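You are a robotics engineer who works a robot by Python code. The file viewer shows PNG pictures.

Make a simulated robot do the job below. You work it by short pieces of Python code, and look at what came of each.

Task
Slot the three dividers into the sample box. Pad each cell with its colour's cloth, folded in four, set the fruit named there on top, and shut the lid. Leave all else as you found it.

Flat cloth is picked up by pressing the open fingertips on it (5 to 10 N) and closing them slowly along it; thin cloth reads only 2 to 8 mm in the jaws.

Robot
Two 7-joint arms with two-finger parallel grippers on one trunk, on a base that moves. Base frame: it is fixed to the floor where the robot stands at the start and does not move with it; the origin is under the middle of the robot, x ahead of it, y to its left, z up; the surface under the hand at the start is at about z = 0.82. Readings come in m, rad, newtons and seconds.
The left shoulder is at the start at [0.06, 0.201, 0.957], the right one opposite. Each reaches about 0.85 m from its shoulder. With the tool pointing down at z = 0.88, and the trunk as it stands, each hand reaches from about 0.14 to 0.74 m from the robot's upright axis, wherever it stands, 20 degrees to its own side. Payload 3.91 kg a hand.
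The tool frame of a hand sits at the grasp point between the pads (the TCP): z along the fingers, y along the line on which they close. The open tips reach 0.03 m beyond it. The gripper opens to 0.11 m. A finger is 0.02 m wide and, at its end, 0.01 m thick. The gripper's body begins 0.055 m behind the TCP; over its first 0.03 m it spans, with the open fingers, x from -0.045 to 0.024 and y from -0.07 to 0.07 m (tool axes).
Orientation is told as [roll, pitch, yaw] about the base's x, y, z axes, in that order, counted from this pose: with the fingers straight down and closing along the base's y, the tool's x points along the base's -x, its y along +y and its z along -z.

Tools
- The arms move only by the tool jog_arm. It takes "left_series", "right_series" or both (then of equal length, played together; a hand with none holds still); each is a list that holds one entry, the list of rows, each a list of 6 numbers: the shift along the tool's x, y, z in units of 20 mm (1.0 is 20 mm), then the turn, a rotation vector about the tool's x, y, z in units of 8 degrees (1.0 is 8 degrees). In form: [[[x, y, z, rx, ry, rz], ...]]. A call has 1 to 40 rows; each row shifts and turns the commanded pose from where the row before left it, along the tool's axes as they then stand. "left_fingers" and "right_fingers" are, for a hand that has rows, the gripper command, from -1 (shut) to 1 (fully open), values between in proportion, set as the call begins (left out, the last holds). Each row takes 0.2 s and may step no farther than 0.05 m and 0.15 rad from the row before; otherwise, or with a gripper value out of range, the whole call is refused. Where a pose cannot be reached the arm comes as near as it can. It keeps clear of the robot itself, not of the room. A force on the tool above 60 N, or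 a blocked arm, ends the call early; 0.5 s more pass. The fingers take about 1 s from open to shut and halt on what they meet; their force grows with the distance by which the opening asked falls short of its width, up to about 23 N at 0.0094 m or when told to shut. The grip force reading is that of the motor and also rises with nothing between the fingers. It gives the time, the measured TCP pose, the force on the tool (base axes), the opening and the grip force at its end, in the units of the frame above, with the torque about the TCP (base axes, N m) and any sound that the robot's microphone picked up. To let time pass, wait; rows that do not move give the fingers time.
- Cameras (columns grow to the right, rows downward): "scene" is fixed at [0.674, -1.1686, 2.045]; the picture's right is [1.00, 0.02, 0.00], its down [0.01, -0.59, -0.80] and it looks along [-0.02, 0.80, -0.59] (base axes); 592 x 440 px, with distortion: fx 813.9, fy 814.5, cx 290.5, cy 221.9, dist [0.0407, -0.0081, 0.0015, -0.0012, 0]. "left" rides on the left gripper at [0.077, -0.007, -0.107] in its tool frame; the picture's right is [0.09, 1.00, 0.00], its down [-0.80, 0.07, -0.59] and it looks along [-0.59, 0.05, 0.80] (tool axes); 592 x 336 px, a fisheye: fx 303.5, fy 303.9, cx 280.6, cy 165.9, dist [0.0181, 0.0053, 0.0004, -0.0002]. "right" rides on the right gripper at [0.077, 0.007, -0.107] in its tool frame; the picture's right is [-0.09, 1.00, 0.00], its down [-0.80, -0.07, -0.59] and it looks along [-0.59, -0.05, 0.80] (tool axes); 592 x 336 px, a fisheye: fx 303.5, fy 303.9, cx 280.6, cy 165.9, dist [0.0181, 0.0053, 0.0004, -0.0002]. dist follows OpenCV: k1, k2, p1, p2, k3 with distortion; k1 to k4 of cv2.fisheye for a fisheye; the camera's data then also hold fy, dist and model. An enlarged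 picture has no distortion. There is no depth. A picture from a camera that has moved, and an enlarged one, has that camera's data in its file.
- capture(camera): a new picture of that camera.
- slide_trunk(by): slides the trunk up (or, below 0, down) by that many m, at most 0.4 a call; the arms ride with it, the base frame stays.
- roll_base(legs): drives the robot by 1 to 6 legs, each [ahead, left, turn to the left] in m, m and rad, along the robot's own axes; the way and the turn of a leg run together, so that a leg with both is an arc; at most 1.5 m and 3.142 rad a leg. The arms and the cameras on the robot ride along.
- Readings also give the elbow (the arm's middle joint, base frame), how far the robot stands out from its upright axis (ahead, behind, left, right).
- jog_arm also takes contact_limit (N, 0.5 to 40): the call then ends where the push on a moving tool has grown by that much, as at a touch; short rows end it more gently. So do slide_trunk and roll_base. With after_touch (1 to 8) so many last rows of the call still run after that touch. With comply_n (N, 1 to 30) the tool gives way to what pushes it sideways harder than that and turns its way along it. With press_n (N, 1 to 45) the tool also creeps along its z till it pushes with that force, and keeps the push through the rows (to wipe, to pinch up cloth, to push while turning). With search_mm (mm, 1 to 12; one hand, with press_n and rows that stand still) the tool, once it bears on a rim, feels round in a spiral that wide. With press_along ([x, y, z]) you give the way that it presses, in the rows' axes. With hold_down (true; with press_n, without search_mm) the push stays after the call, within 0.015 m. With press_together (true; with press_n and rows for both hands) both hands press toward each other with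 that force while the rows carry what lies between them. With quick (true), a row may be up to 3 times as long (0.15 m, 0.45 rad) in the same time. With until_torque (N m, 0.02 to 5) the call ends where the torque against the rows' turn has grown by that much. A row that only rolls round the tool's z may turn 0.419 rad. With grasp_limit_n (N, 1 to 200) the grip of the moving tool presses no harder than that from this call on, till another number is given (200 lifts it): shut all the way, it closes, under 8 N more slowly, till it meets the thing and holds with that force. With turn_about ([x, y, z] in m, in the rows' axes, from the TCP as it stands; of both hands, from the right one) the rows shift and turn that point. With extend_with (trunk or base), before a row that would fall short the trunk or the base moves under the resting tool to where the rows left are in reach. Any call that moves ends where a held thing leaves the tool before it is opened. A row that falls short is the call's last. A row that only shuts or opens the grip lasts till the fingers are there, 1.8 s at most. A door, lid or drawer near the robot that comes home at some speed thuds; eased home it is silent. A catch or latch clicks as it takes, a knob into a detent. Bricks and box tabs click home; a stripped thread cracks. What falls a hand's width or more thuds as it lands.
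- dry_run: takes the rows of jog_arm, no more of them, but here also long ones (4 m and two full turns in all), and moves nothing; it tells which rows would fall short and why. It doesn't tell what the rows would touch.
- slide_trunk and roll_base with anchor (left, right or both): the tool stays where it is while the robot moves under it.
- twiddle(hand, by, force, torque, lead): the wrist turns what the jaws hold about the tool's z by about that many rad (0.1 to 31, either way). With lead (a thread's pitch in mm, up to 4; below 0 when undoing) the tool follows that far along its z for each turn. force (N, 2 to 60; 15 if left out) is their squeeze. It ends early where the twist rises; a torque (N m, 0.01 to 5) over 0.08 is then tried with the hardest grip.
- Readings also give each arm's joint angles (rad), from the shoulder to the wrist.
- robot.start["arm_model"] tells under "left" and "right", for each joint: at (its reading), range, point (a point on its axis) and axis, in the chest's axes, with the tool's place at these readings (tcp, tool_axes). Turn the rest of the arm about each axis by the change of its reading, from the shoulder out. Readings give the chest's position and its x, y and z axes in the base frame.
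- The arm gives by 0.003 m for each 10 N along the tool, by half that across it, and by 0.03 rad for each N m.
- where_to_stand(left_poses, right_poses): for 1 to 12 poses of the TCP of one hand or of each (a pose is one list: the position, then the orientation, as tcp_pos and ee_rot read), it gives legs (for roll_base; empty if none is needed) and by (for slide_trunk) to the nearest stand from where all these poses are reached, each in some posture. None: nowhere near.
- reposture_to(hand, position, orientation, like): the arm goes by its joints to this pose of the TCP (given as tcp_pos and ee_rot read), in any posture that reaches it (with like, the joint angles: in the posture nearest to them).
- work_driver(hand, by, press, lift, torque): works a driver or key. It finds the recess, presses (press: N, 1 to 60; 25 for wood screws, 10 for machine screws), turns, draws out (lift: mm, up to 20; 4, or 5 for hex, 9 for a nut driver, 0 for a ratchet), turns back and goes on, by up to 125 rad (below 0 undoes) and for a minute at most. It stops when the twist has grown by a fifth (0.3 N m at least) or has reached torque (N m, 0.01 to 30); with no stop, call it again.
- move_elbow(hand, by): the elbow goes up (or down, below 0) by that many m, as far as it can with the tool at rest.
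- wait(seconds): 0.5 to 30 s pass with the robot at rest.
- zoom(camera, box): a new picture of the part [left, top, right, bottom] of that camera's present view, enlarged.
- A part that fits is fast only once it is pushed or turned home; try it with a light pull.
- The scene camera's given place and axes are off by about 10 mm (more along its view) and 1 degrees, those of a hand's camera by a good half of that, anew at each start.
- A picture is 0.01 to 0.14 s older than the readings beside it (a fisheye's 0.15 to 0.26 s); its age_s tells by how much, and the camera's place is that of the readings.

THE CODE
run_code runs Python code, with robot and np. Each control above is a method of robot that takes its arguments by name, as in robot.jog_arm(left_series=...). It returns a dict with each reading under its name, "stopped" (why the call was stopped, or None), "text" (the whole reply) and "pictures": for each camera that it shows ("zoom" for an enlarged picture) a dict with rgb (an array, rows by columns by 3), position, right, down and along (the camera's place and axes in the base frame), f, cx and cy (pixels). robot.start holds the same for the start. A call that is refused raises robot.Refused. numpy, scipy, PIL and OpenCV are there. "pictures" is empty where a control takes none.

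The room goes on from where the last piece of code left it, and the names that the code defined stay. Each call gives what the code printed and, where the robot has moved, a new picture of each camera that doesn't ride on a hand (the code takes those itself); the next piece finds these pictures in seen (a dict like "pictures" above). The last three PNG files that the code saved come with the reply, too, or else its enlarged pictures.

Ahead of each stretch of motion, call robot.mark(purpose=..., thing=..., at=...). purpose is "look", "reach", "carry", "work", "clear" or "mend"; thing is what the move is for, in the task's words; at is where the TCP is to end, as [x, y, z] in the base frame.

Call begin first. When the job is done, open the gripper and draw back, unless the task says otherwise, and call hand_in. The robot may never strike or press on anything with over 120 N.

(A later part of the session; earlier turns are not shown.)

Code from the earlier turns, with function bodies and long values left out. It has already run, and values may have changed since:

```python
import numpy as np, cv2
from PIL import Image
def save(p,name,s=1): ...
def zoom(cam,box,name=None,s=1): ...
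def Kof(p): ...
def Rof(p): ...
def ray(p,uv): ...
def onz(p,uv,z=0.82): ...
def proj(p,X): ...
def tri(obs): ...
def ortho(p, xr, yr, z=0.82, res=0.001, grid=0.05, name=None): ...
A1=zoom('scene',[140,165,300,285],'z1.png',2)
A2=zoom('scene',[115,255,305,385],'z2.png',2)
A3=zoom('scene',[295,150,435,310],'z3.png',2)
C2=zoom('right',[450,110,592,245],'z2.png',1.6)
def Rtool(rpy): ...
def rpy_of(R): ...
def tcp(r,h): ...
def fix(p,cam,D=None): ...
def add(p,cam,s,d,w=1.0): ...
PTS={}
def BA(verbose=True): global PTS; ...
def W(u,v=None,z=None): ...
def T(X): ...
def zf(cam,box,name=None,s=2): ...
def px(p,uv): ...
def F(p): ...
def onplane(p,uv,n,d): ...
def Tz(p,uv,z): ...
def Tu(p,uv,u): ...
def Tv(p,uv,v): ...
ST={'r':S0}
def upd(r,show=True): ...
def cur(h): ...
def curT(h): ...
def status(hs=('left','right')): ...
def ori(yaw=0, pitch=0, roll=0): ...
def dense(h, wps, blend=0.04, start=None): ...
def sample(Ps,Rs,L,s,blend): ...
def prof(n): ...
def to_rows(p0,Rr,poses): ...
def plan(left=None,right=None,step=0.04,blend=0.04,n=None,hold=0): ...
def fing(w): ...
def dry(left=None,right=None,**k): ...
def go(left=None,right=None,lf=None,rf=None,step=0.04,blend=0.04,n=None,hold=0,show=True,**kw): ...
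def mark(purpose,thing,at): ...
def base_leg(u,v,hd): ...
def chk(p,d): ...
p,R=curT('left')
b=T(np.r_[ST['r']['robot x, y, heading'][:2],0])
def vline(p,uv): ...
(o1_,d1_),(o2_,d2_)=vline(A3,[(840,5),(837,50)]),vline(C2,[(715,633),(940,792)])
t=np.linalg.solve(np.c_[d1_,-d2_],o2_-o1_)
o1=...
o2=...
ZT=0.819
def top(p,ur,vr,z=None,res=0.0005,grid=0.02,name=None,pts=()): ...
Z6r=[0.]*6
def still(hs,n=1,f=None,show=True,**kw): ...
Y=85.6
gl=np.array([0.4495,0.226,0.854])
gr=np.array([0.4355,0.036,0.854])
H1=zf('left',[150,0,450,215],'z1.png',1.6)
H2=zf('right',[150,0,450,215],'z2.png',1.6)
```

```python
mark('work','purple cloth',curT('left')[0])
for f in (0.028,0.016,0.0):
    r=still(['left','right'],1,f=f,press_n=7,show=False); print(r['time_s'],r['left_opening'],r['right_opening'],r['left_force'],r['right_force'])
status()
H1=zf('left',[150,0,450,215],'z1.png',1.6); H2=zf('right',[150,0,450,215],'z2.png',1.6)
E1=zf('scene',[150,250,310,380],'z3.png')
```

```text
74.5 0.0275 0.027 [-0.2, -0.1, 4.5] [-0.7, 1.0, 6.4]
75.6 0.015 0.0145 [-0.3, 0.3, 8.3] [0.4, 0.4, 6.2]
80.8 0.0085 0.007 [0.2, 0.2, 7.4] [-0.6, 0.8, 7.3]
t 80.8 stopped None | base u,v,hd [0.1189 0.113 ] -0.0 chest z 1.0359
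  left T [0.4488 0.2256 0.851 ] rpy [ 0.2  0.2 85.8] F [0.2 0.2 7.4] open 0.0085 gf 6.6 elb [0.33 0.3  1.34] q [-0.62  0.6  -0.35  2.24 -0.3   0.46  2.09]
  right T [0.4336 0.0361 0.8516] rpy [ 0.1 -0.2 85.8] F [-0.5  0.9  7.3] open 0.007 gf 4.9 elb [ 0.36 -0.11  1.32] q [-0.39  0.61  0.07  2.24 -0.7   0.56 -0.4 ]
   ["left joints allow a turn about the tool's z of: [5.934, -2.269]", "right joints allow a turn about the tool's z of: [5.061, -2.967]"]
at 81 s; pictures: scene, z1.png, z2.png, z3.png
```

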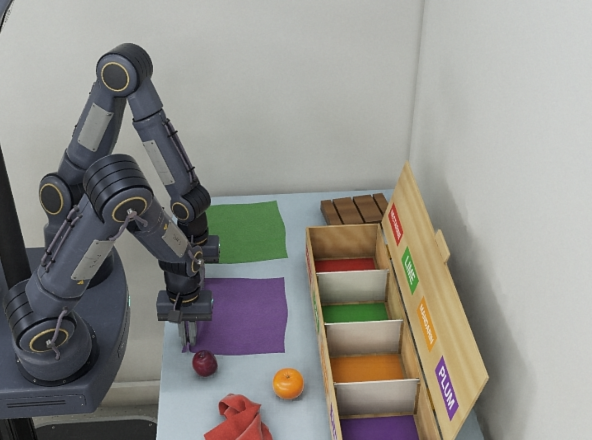

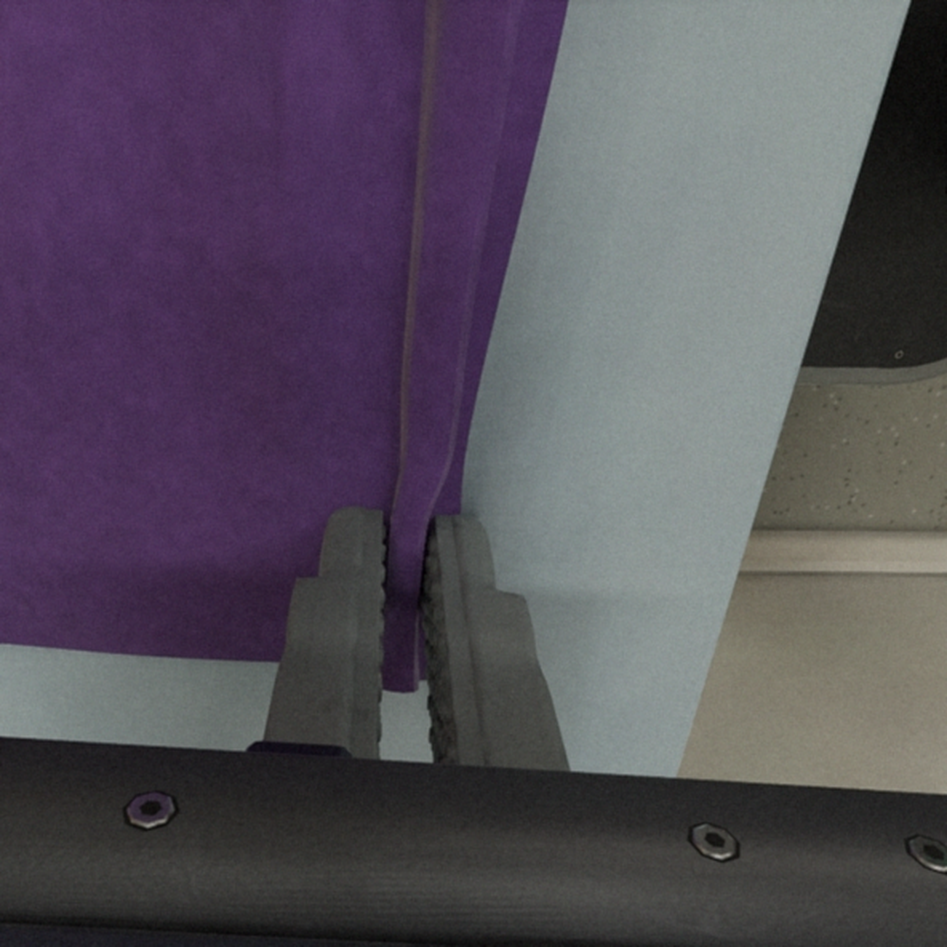

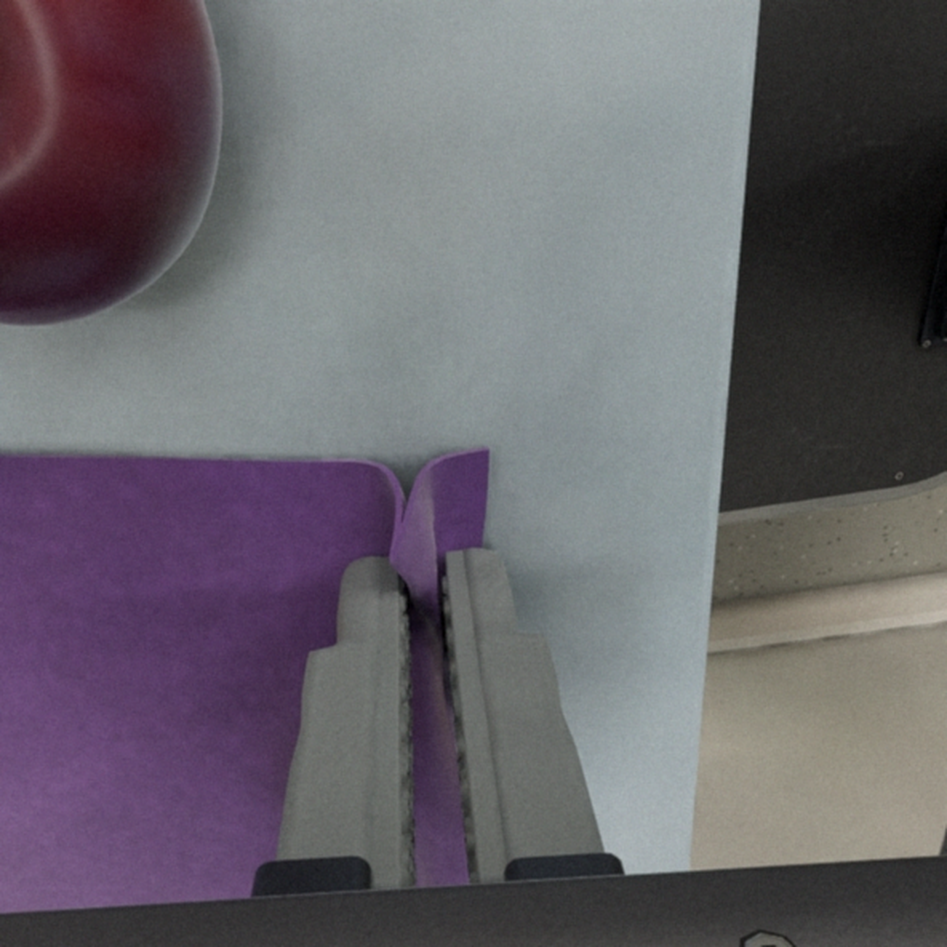

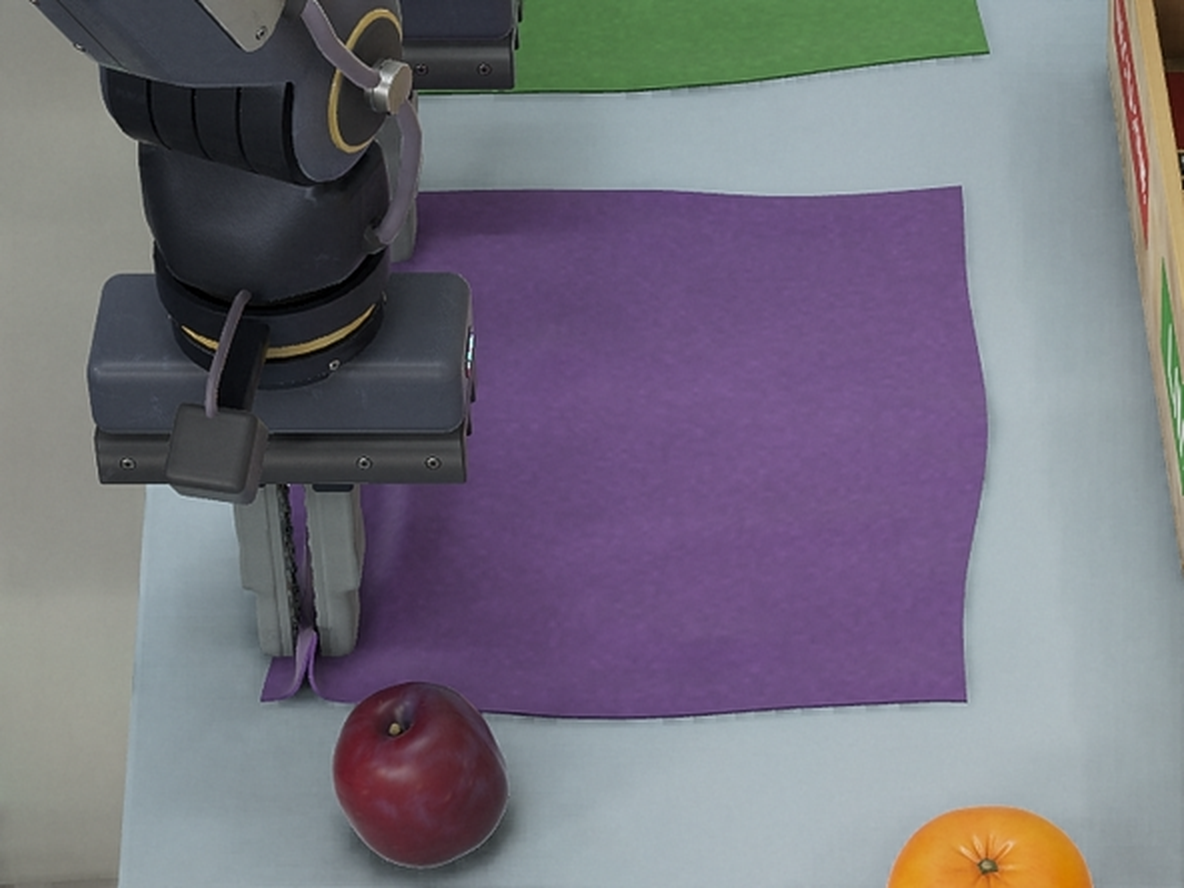

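```python
fl,fr=Tz(E1,[(961,186),(967,701)],0.8205); print(fl,fr,Tz(E1,[(261,700)],0.8205))
pl,_=curT('left'); pr,_=curT('right')
d=np.array([np.cos(np.radians(-4.3)),np.sin(np.radians(-4.3)),0]); up=np.array([0,0,1.])
print((fl-pl)@d,(fr-pr)@d)
arc=[(0.012,0.04),(0.045,0.068),(0.09,0.072),(0.13,0.052),(0.152,0.018)]
mark('work','purple cloth',pl+0.152*d+0.018*up)
go(left=[(pl+a*d+b*up,None) for a,b in arc],right=[(pr+a*d+b*up,None) for a,b in arc],step=0.02,blend=0.02)
H1=zf('left',[100,0,500,215],'z1.png',1.6); H2=zf('right',[100,0,500,215],'z2.png',1.6)
E1=zf('scene',[150,250,310,380],'z3.png')
```

```text
[0.6528 0.2398 0.8205] [ 0.6376 -0.0093  0.8205] [0.4189 0.008  0.8205]
0.20231450106824306 0.20686027691861889
t 84.0 stopped None | base u,v,hd [0.1189 0.113 ] -0.0 chest z 1.0358
  left T [0.6003 0.2137 0.8674] rpy [ 0.   0.2 85.7] F [ 0.1 -0.2  0. ] open 0.0025 gf 20.9 elb [0.39 0.3  1.3 ] q [-0.46  0.79 -0.3   1.69 -0.18  0.78  1.87]
  right T [0.5854 0.0239 0.8677] rpy [-0.1 -0.1 85.8] F [ 0.1 -0.   0.4] open 0.0025 gf 23.2 elb [ 0.41 -0.13  1.28] q [-0.19  0.76  0.13  1.73 -0.58  0.84 -0.78]
   ["left joints allow a turn about the tool's z of: [5.585, -2.094]", "right joints allow a turn about the tool's z of: [5.061, -2.618]"]
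at 84 s; pictures: scene, z1.png, z2.png, z3.png
```

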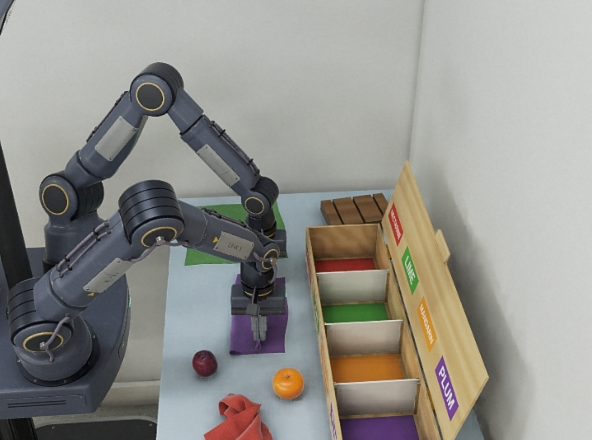

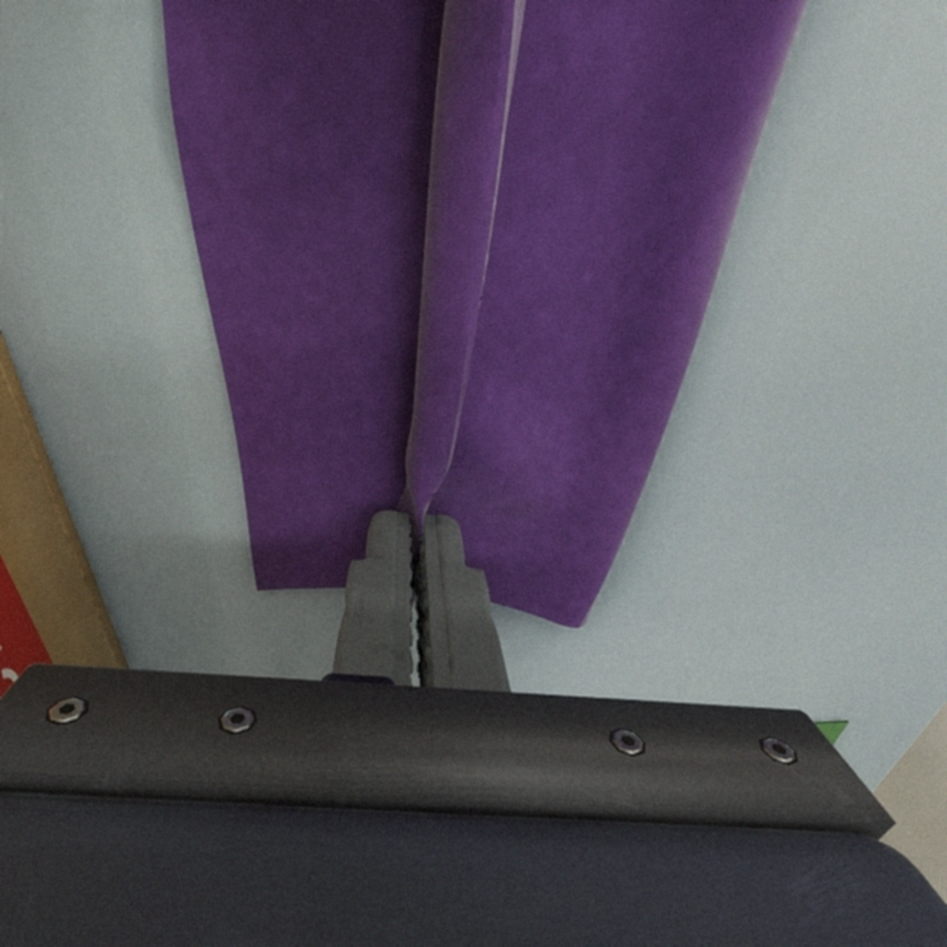

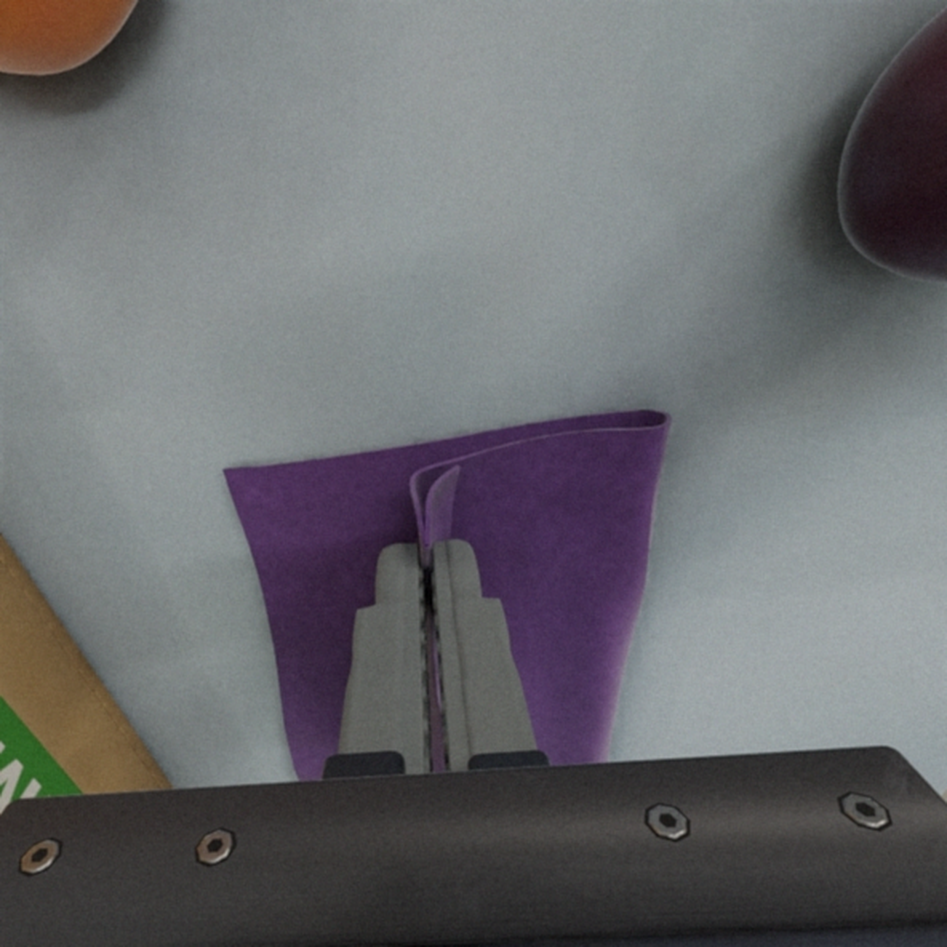

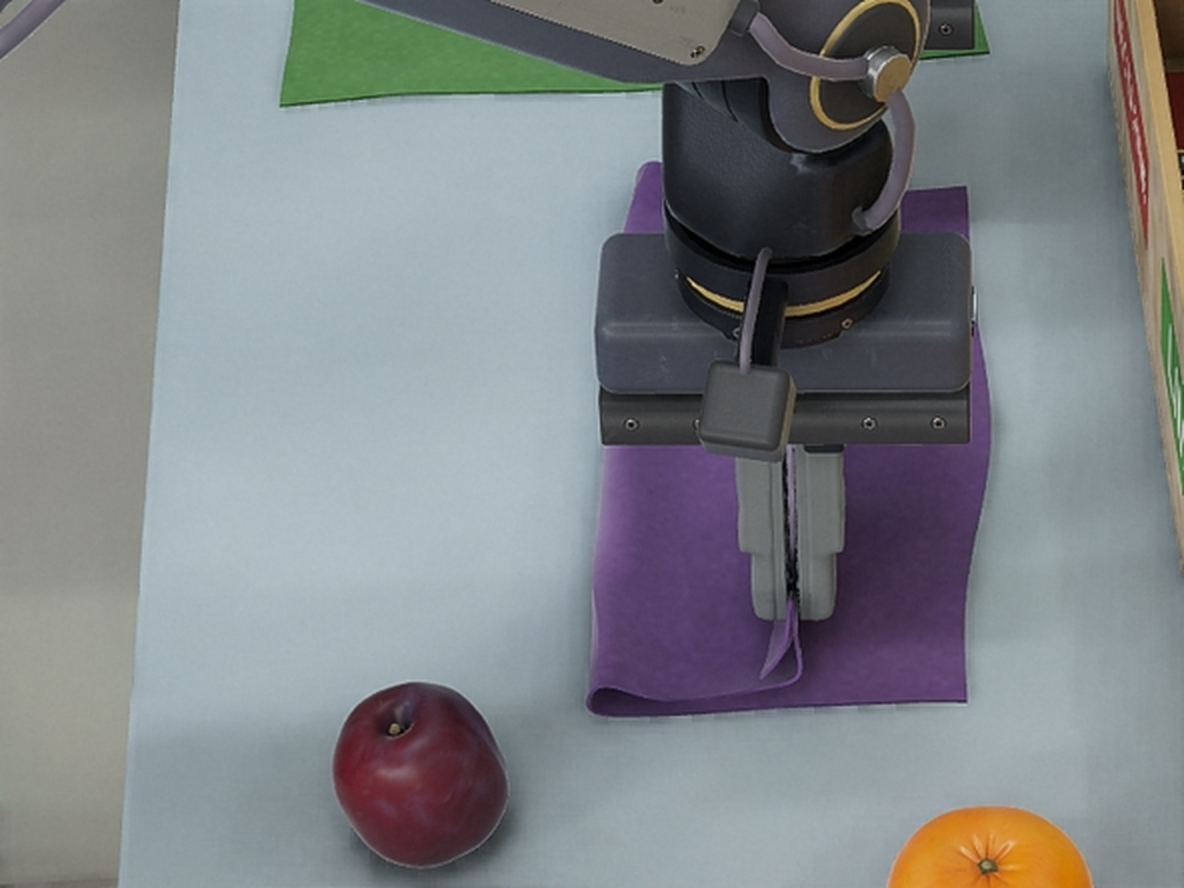

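```python
mark('clear','purple cloth',curT('left')[0]+[0.01,0,0.06])
still(['left','right'],2,f=0.06)
H2=zf('right',[150,0,450,215],'z2.png',1.6)
E1=zf('scene',[190,290,310,380],'z3.png')
```

```text
t 85.6 stopped None | base u,v,hd [0.1189 0.113 ] -0.0 chest z 1.0358
  left T [0.6002 0.2139 0.8677] rpy [ 0.1  0.2 85.8] F [-0.  -0.1 -0.1] open 0.0597 gf 0.1 elb [0.39 0.3  1.3 ] q [-0.46  0.79 -0.3   1.68 -0.18  0.78  1.87]
  right T [0.5851 0.0239 0.8676] rpy [ 0.1 -0.1 85.8] F [-0.  -0.2  0.1] open 0.0602 gf 0.0 elb [ 0.41 -0.13  1.28] q [-0.19  0.76  0.13  1.73 -0.58  0.84 -0.78]
   ["left joints allow a turn about the tool's z of: [5.585, -2.094]", "right joints allow a turn about the tool's z of: [5.061, -2.618]"]
at 86 s; pictures: scene, z2.png, z3.png
```

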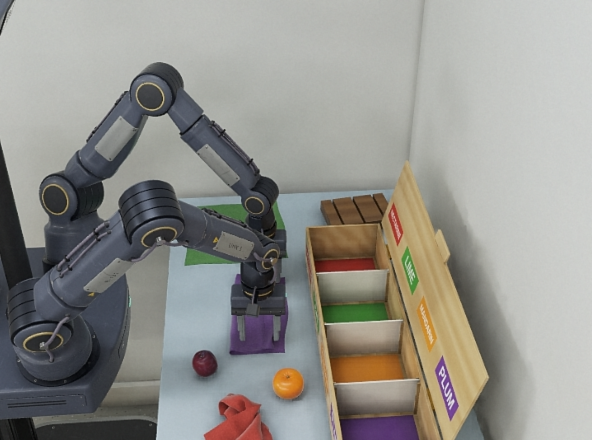

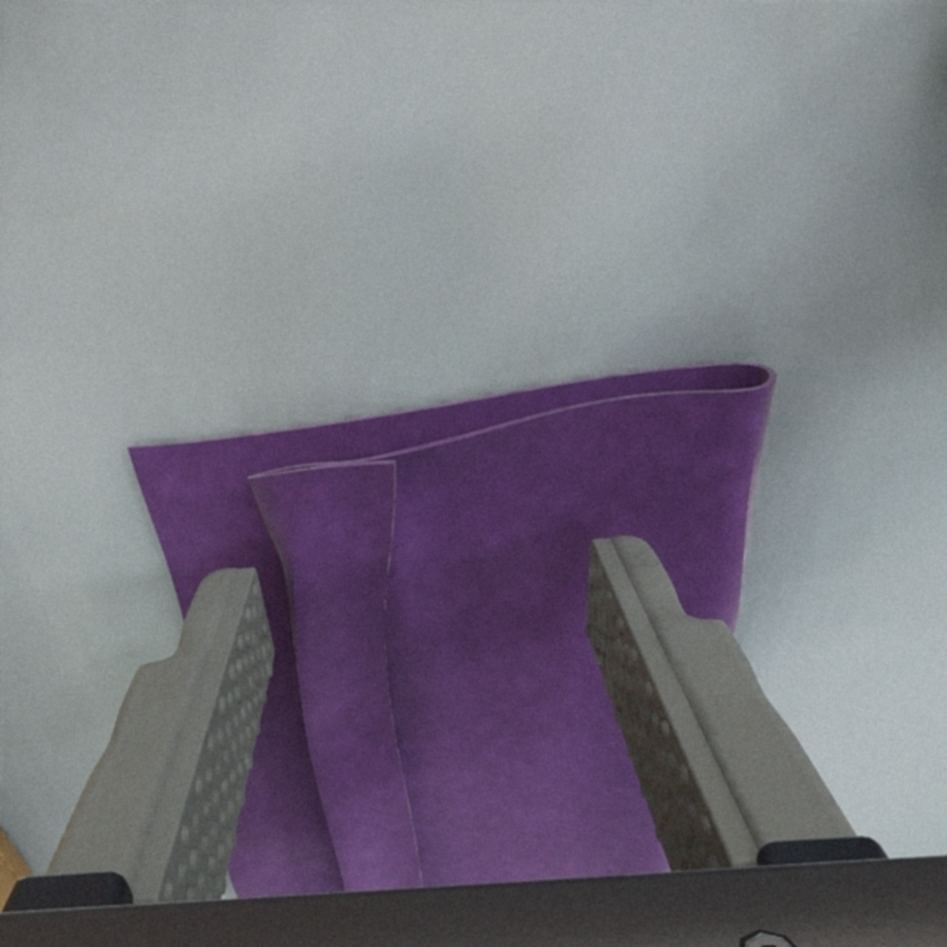

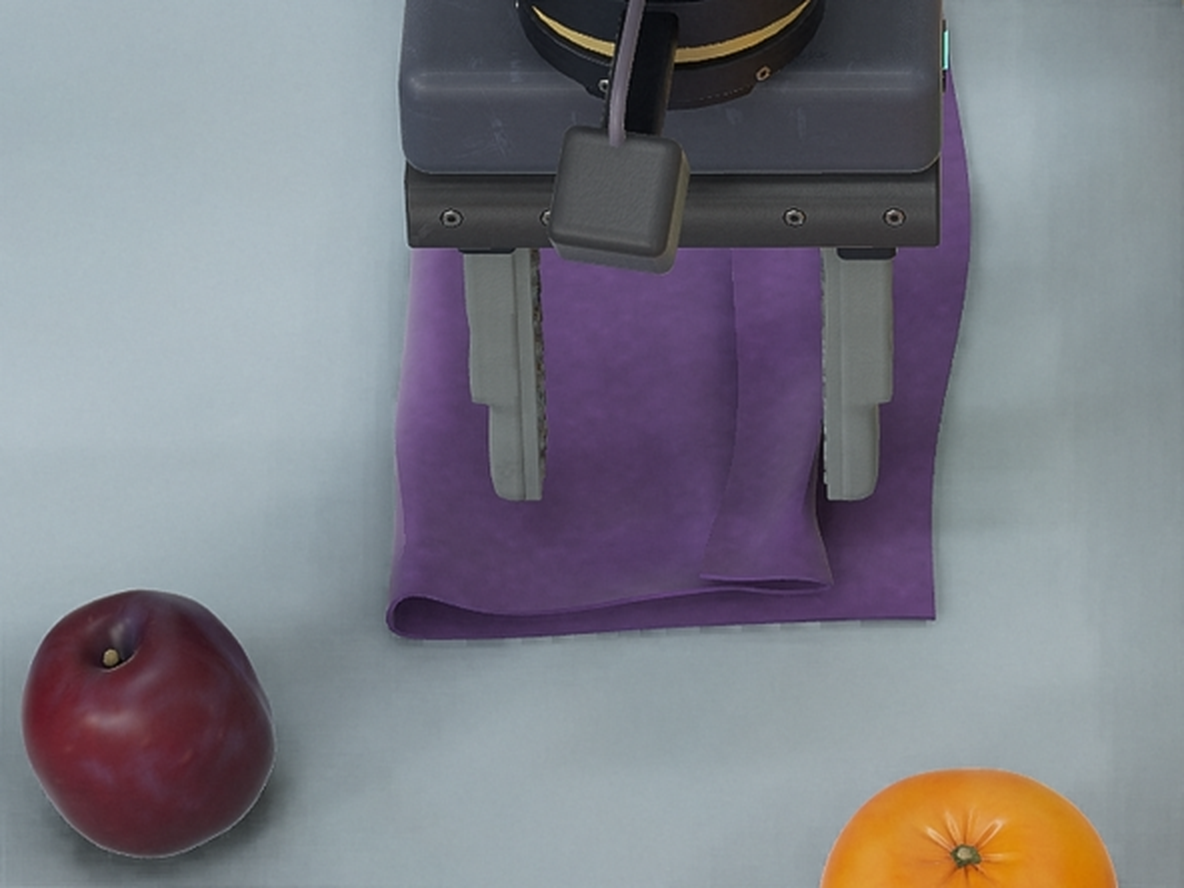

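```python
H1=zf('left',[120,0,450,215],'z1.png',1.6)
H2=zf('right',[210,95,310,175],'z2.png',1.6)
E1=zf('scene',[225,330,290,365],'z3.png')
```

```text
at 86 s; pictures: z1.png, z2.png, z3.png
```

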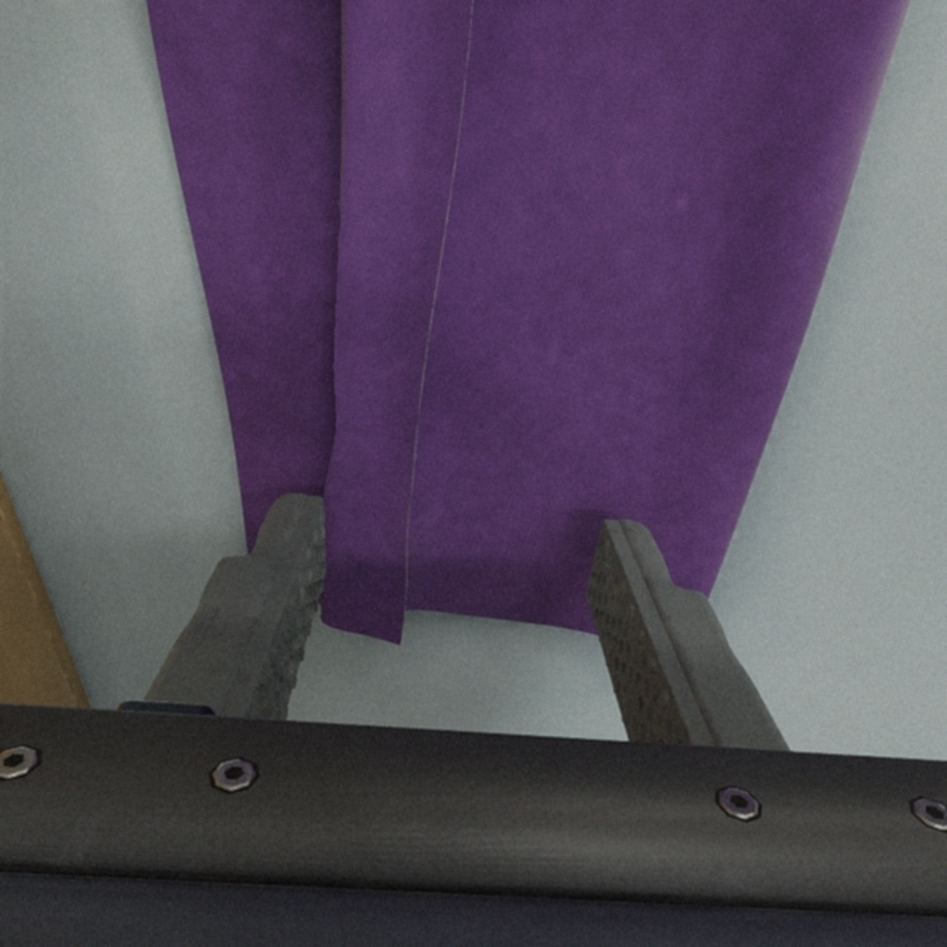

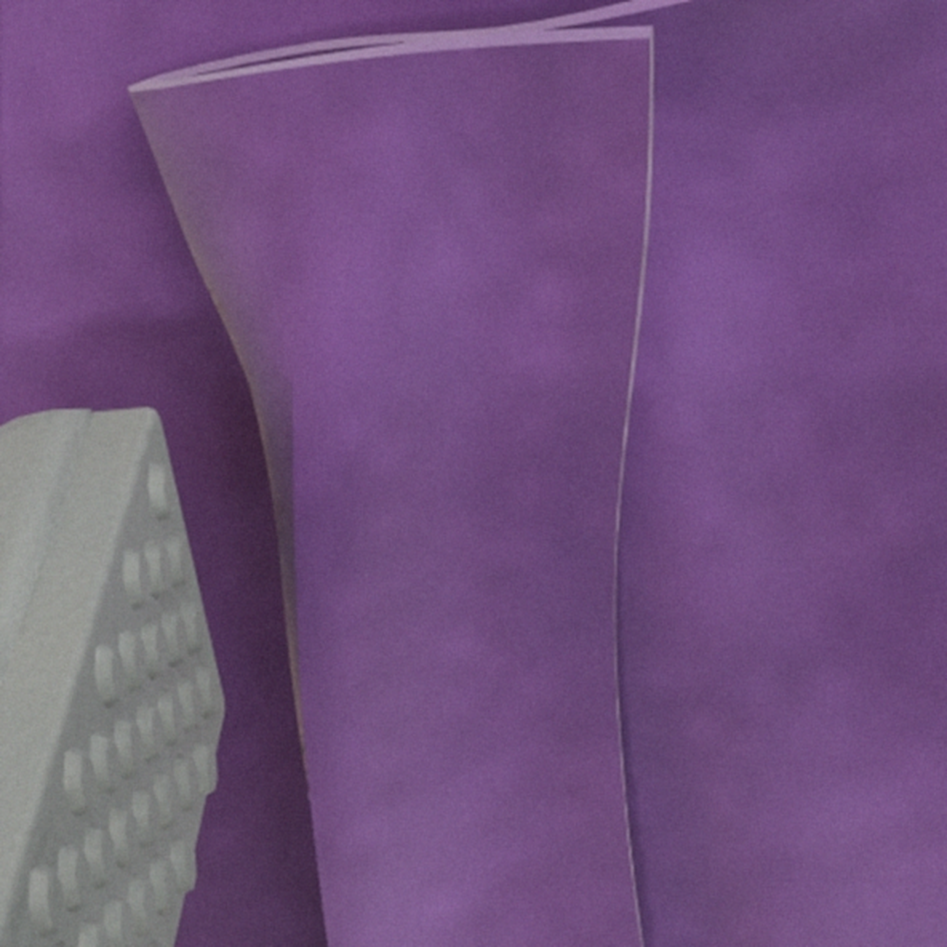

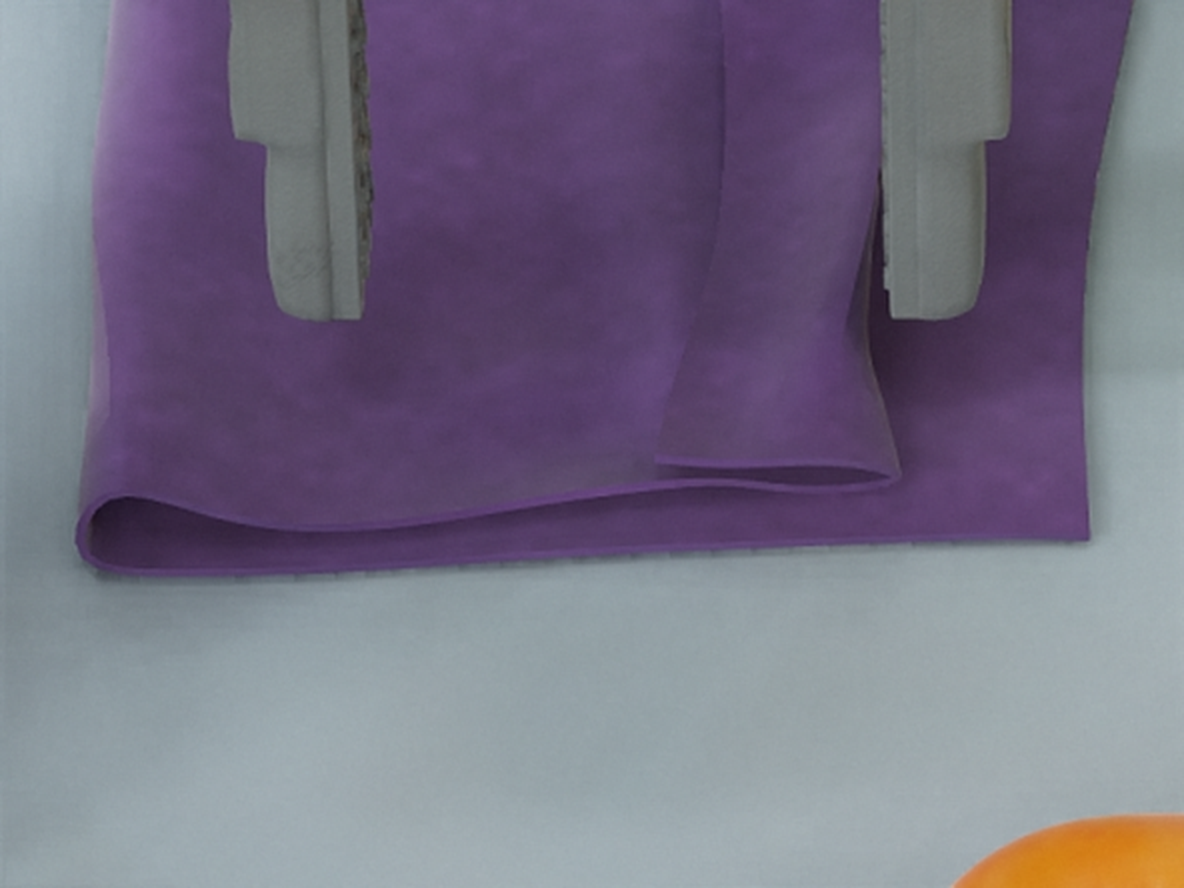

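```python
def tri2(*obs):
    X,e=tri([(F(p),px(p,uv)) for p,uv in obs]); return T(X),e
print('flap corner',tri2((H2,(653,28)),(E1,(657,459))))
print('crease end',tri2((H2,(130,88)),(E1,(899,477))))
H3=zf('right',[150,0,450,215],None,1.6)
print('far corner',tri2((H3,(128,448)),(E1,(1089,539))))
print('loop',tri2((H3,(776,377)),(E1,(77,535))))
print('low',tri2((H3,(600,399)),(E1,(330,529))))
for z in (0.824,0.828,0.832,0.836): print(z,Tz(H1,[(401,643),(408,540),(425,370),(470,10),(323,622),(336,300),(342,10),(408,608)],z)[:,:2].round(4).tolist())
```

```text
flap corner (array([0.5872, 0.0016, 0.8259]), [0.0005, 0.0005])
crease end (array([0.6161, 0.0024, 0.8202]), [0.0001, 0.0001])
far corner (array([ 0.638 , -0.0064,  0.8174]), [0.0003, 0.0003])
loop (array([ 0.5189, -0.0028,  0.8244]), [0.0012, 0.0012])
low (array([ 0.5487, -0.0027,  0.8221]), [0.0006, 0.0006])
0.824 [[0.6163, 0.2508], [0.6136, 0.2195], [0.6088, 0.1791], [0.6006, 0.1216], [0.6369, 0.2441], [0.6266, 0.1657], [0.6218, 0.1219], [0.6141, 0.2394]]
0.828 [[0.616, 0.2479], [0.6133, 0.2174], [0.6087, 0.178], [0.6007, 0.1221], [0.6361, 0.2414], [0.626, 0.165], [0.6214, 0.1224], [0.6138, 0.2368]]
0.832 [[0.6157, 0.2451], [0.613, 0.2153], [0.6086, 0.177], [0.6008, 0.1225], [0.6352, 0.2387], [0.6254, 0.1643], [0.6209, 0.1228], [0.6136, 0.2343]]
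0.836 [[0.6153, 0.2422], [0.6128, 0.2133], [0.6084, 0.176], [0.6008, 0.1229], [0.6344, 0.236], [0.6249, 0.1636], [0.6204, 0.1232], [0.6133, 0.2317]]
at 86 s; pictures: 112_zoom.png
```

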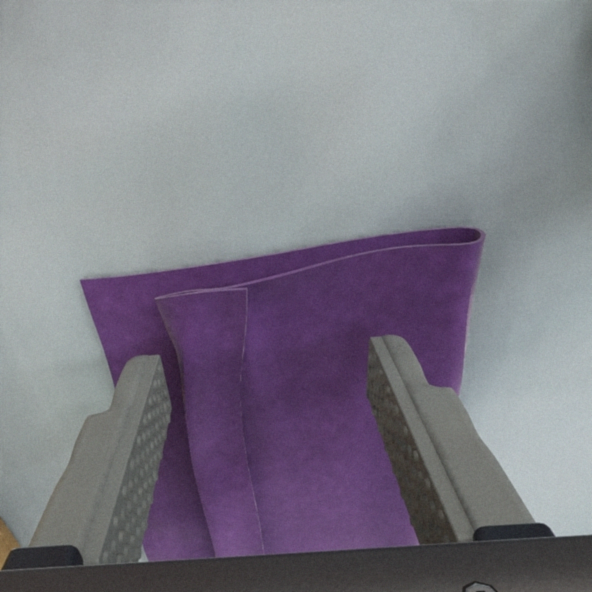

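```python
def tipat(tip,R,y=0.0,x=0.0): return (np.array(tip,float)-R@np.array([x,y,0.03]),R)
Rs_=ori(Y,0,-10); print(Rs_[:,2])
pl,_=curT('left'); pr,_=curT('right')
def sweep(p0,ue):
    c=lambda u,z: [u,p0[1]+(u-p0[0])*d[1]/d[0],z]
    return [tipat(c(ue-0.018,0.8255),Rs_,0.03),tipat(c(ue+0.022,0.8255),Rs_,0.03),tipat(c(ue+0.036,0.831),Rs_,0.03),tipat(c(ue+0.036,0.865),Rs_,0.03)]
wl,wr=sweep(pl,0.611),sweep(pr,0.592)
for p_,R_ in wl: print(p_, p_+R_@[0,-0.056,-0.055])
mark('mend','purple cloth',wl[-1][0])
go(left=wl,right=wr,step=0.012,blend=0.005)
H1=zf('left',[120,0,450,215],'z1.png',1.6)
H2=zf('right',[120,0,450,215],'z2.png',1.6)
E1=zf('scene',[190,290,310,380],'z3.png')
```

```text
[ 0.1731 -0.0133 -0.9848]
[0.6173 0.2125 0.8603] [0.6627 0.209  0.9241]
[0.6573 0.2095 0.8603] [0.7027 0.206  0.9241]
[0.6713 0.2085 0.8658] [0.7167 0.205  0.9296]
[0.6713 0.2085 0.8998] [0.7167 0.205  0.9636]
t 89.4 stopped None | base u,v,hd [0.119 0.113] -0.0 chest z 1.0356
  left T [0.671  0.2081 0.8995] rpy [-10.2  -0.2  85.3] F [-0.6 -0.2 -0.1] open 0.0597 gf 0.0 elb [0.4  0.29 1.29] q [-0.45  0.81 -0.3   1.52 -0.23  0.75  1.88]
  right T [0.6518 0.0182 0.9   ] rpy [-10.2  -0.1  85.5] F [ 0.2 -0.1  0. ] open 0.0602 gf 0.1 elb [ 0.4  -0.13  1.28] q [-0.22  0.76  0.09  1.6  -0.65  0.82 -0.78]
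   ["left joints allow a turn about the tool's z of: [5.411, -1.92]", "right joints allow a turn about the tool's z of: [4.887, -2.443]"]
at 89 s; pictures: scene, z1.png, z2.png, z3.png
```

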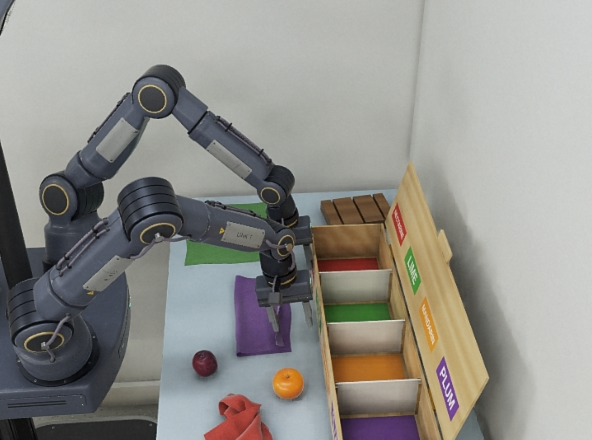

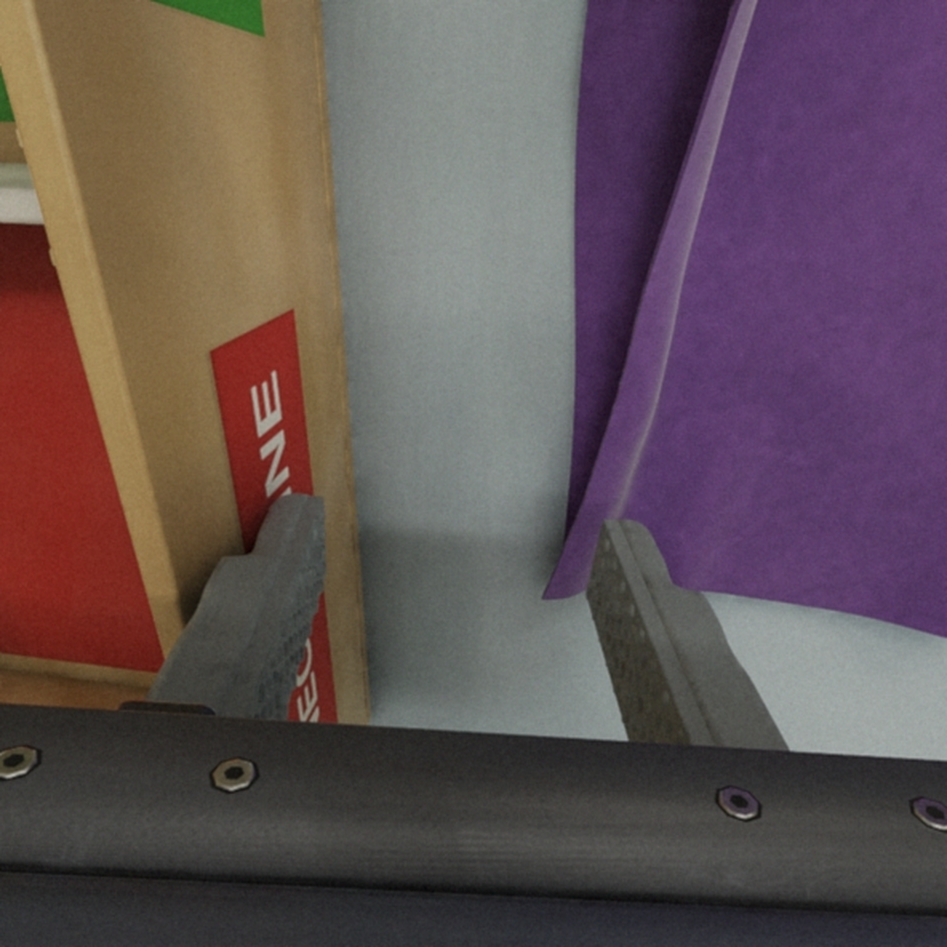

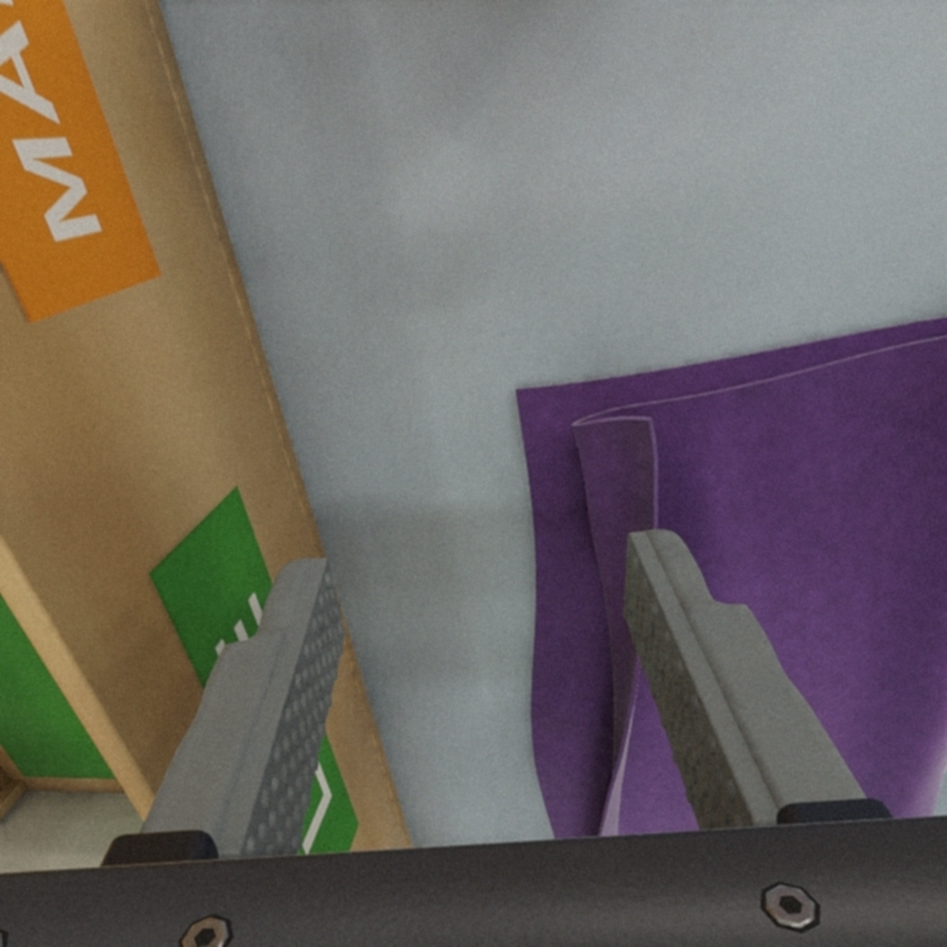

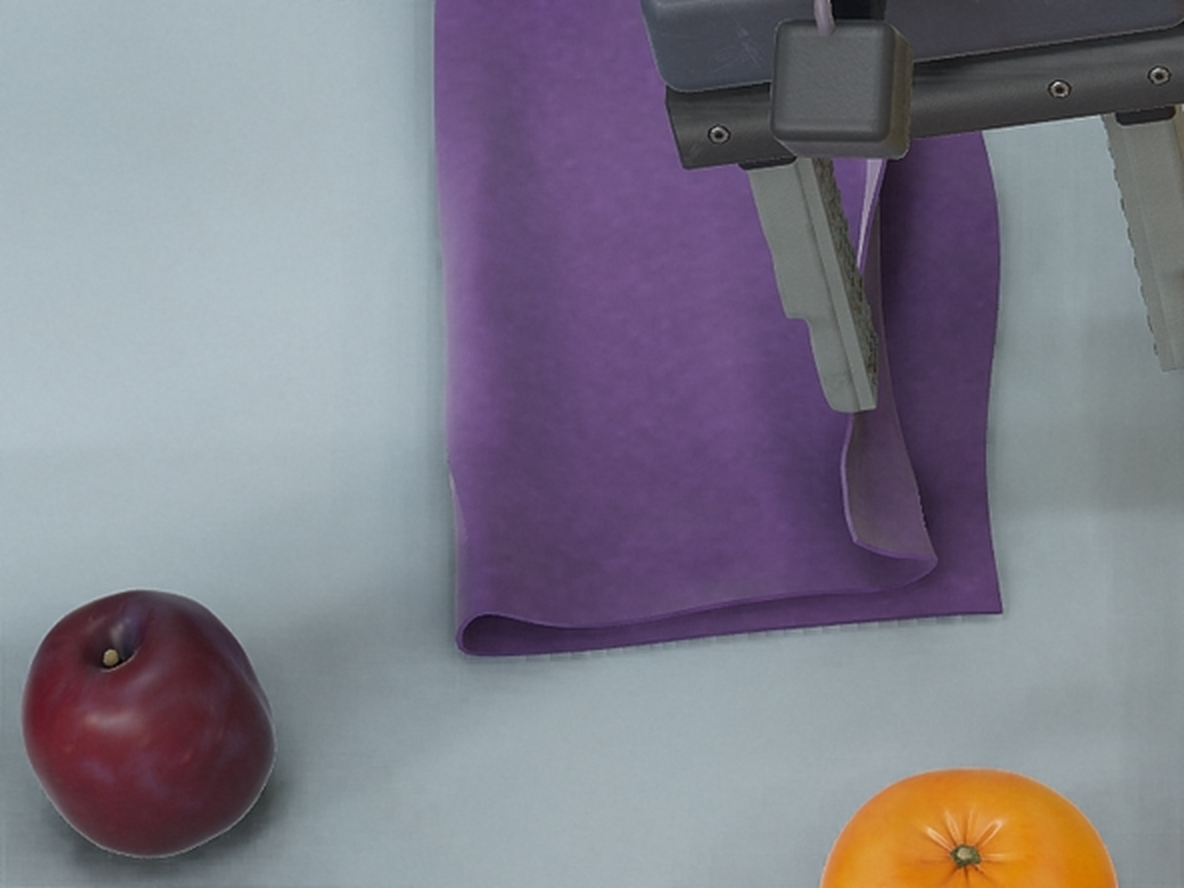

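```python
upd(robot.wait(seconds=1.5))
H1=zf('left',[120,0,450,215],'z1.png',1.6)
E2=zf('scene',[290,200,500,440],'z2.png')
E1=zf('scene',[190,290,310,380],'z3.png')
```

```text
t 90.9 stopped None | base u,v,hd [0.1189 0.113 ] -0.0 chest z 1.0356
  left T [0.6709 0.2083 0.8994] rpy [-10.2  -0.2  85.3] F [-0.3  0.1  0. ] open 0.0597 gf 0.1 elb [0.4  0.29 1.29] q [-0.45  0.81 -0.3   1.52 -0.23  0.75  1.88]
  right T [0.6518 0.0183 0.9   ] rpy [-10.2  -0.1  85.5] F [ 0.2 -0.2  0. ] open 0.0602 gf 0.0 elb [ 0.4  -0.13  1.28] q [-0.22  0.76  0.09  1.6  -0.65  0.82 -0.78]
at 91 s; pictures: scene, z1.png, z2.png, z3.png
```

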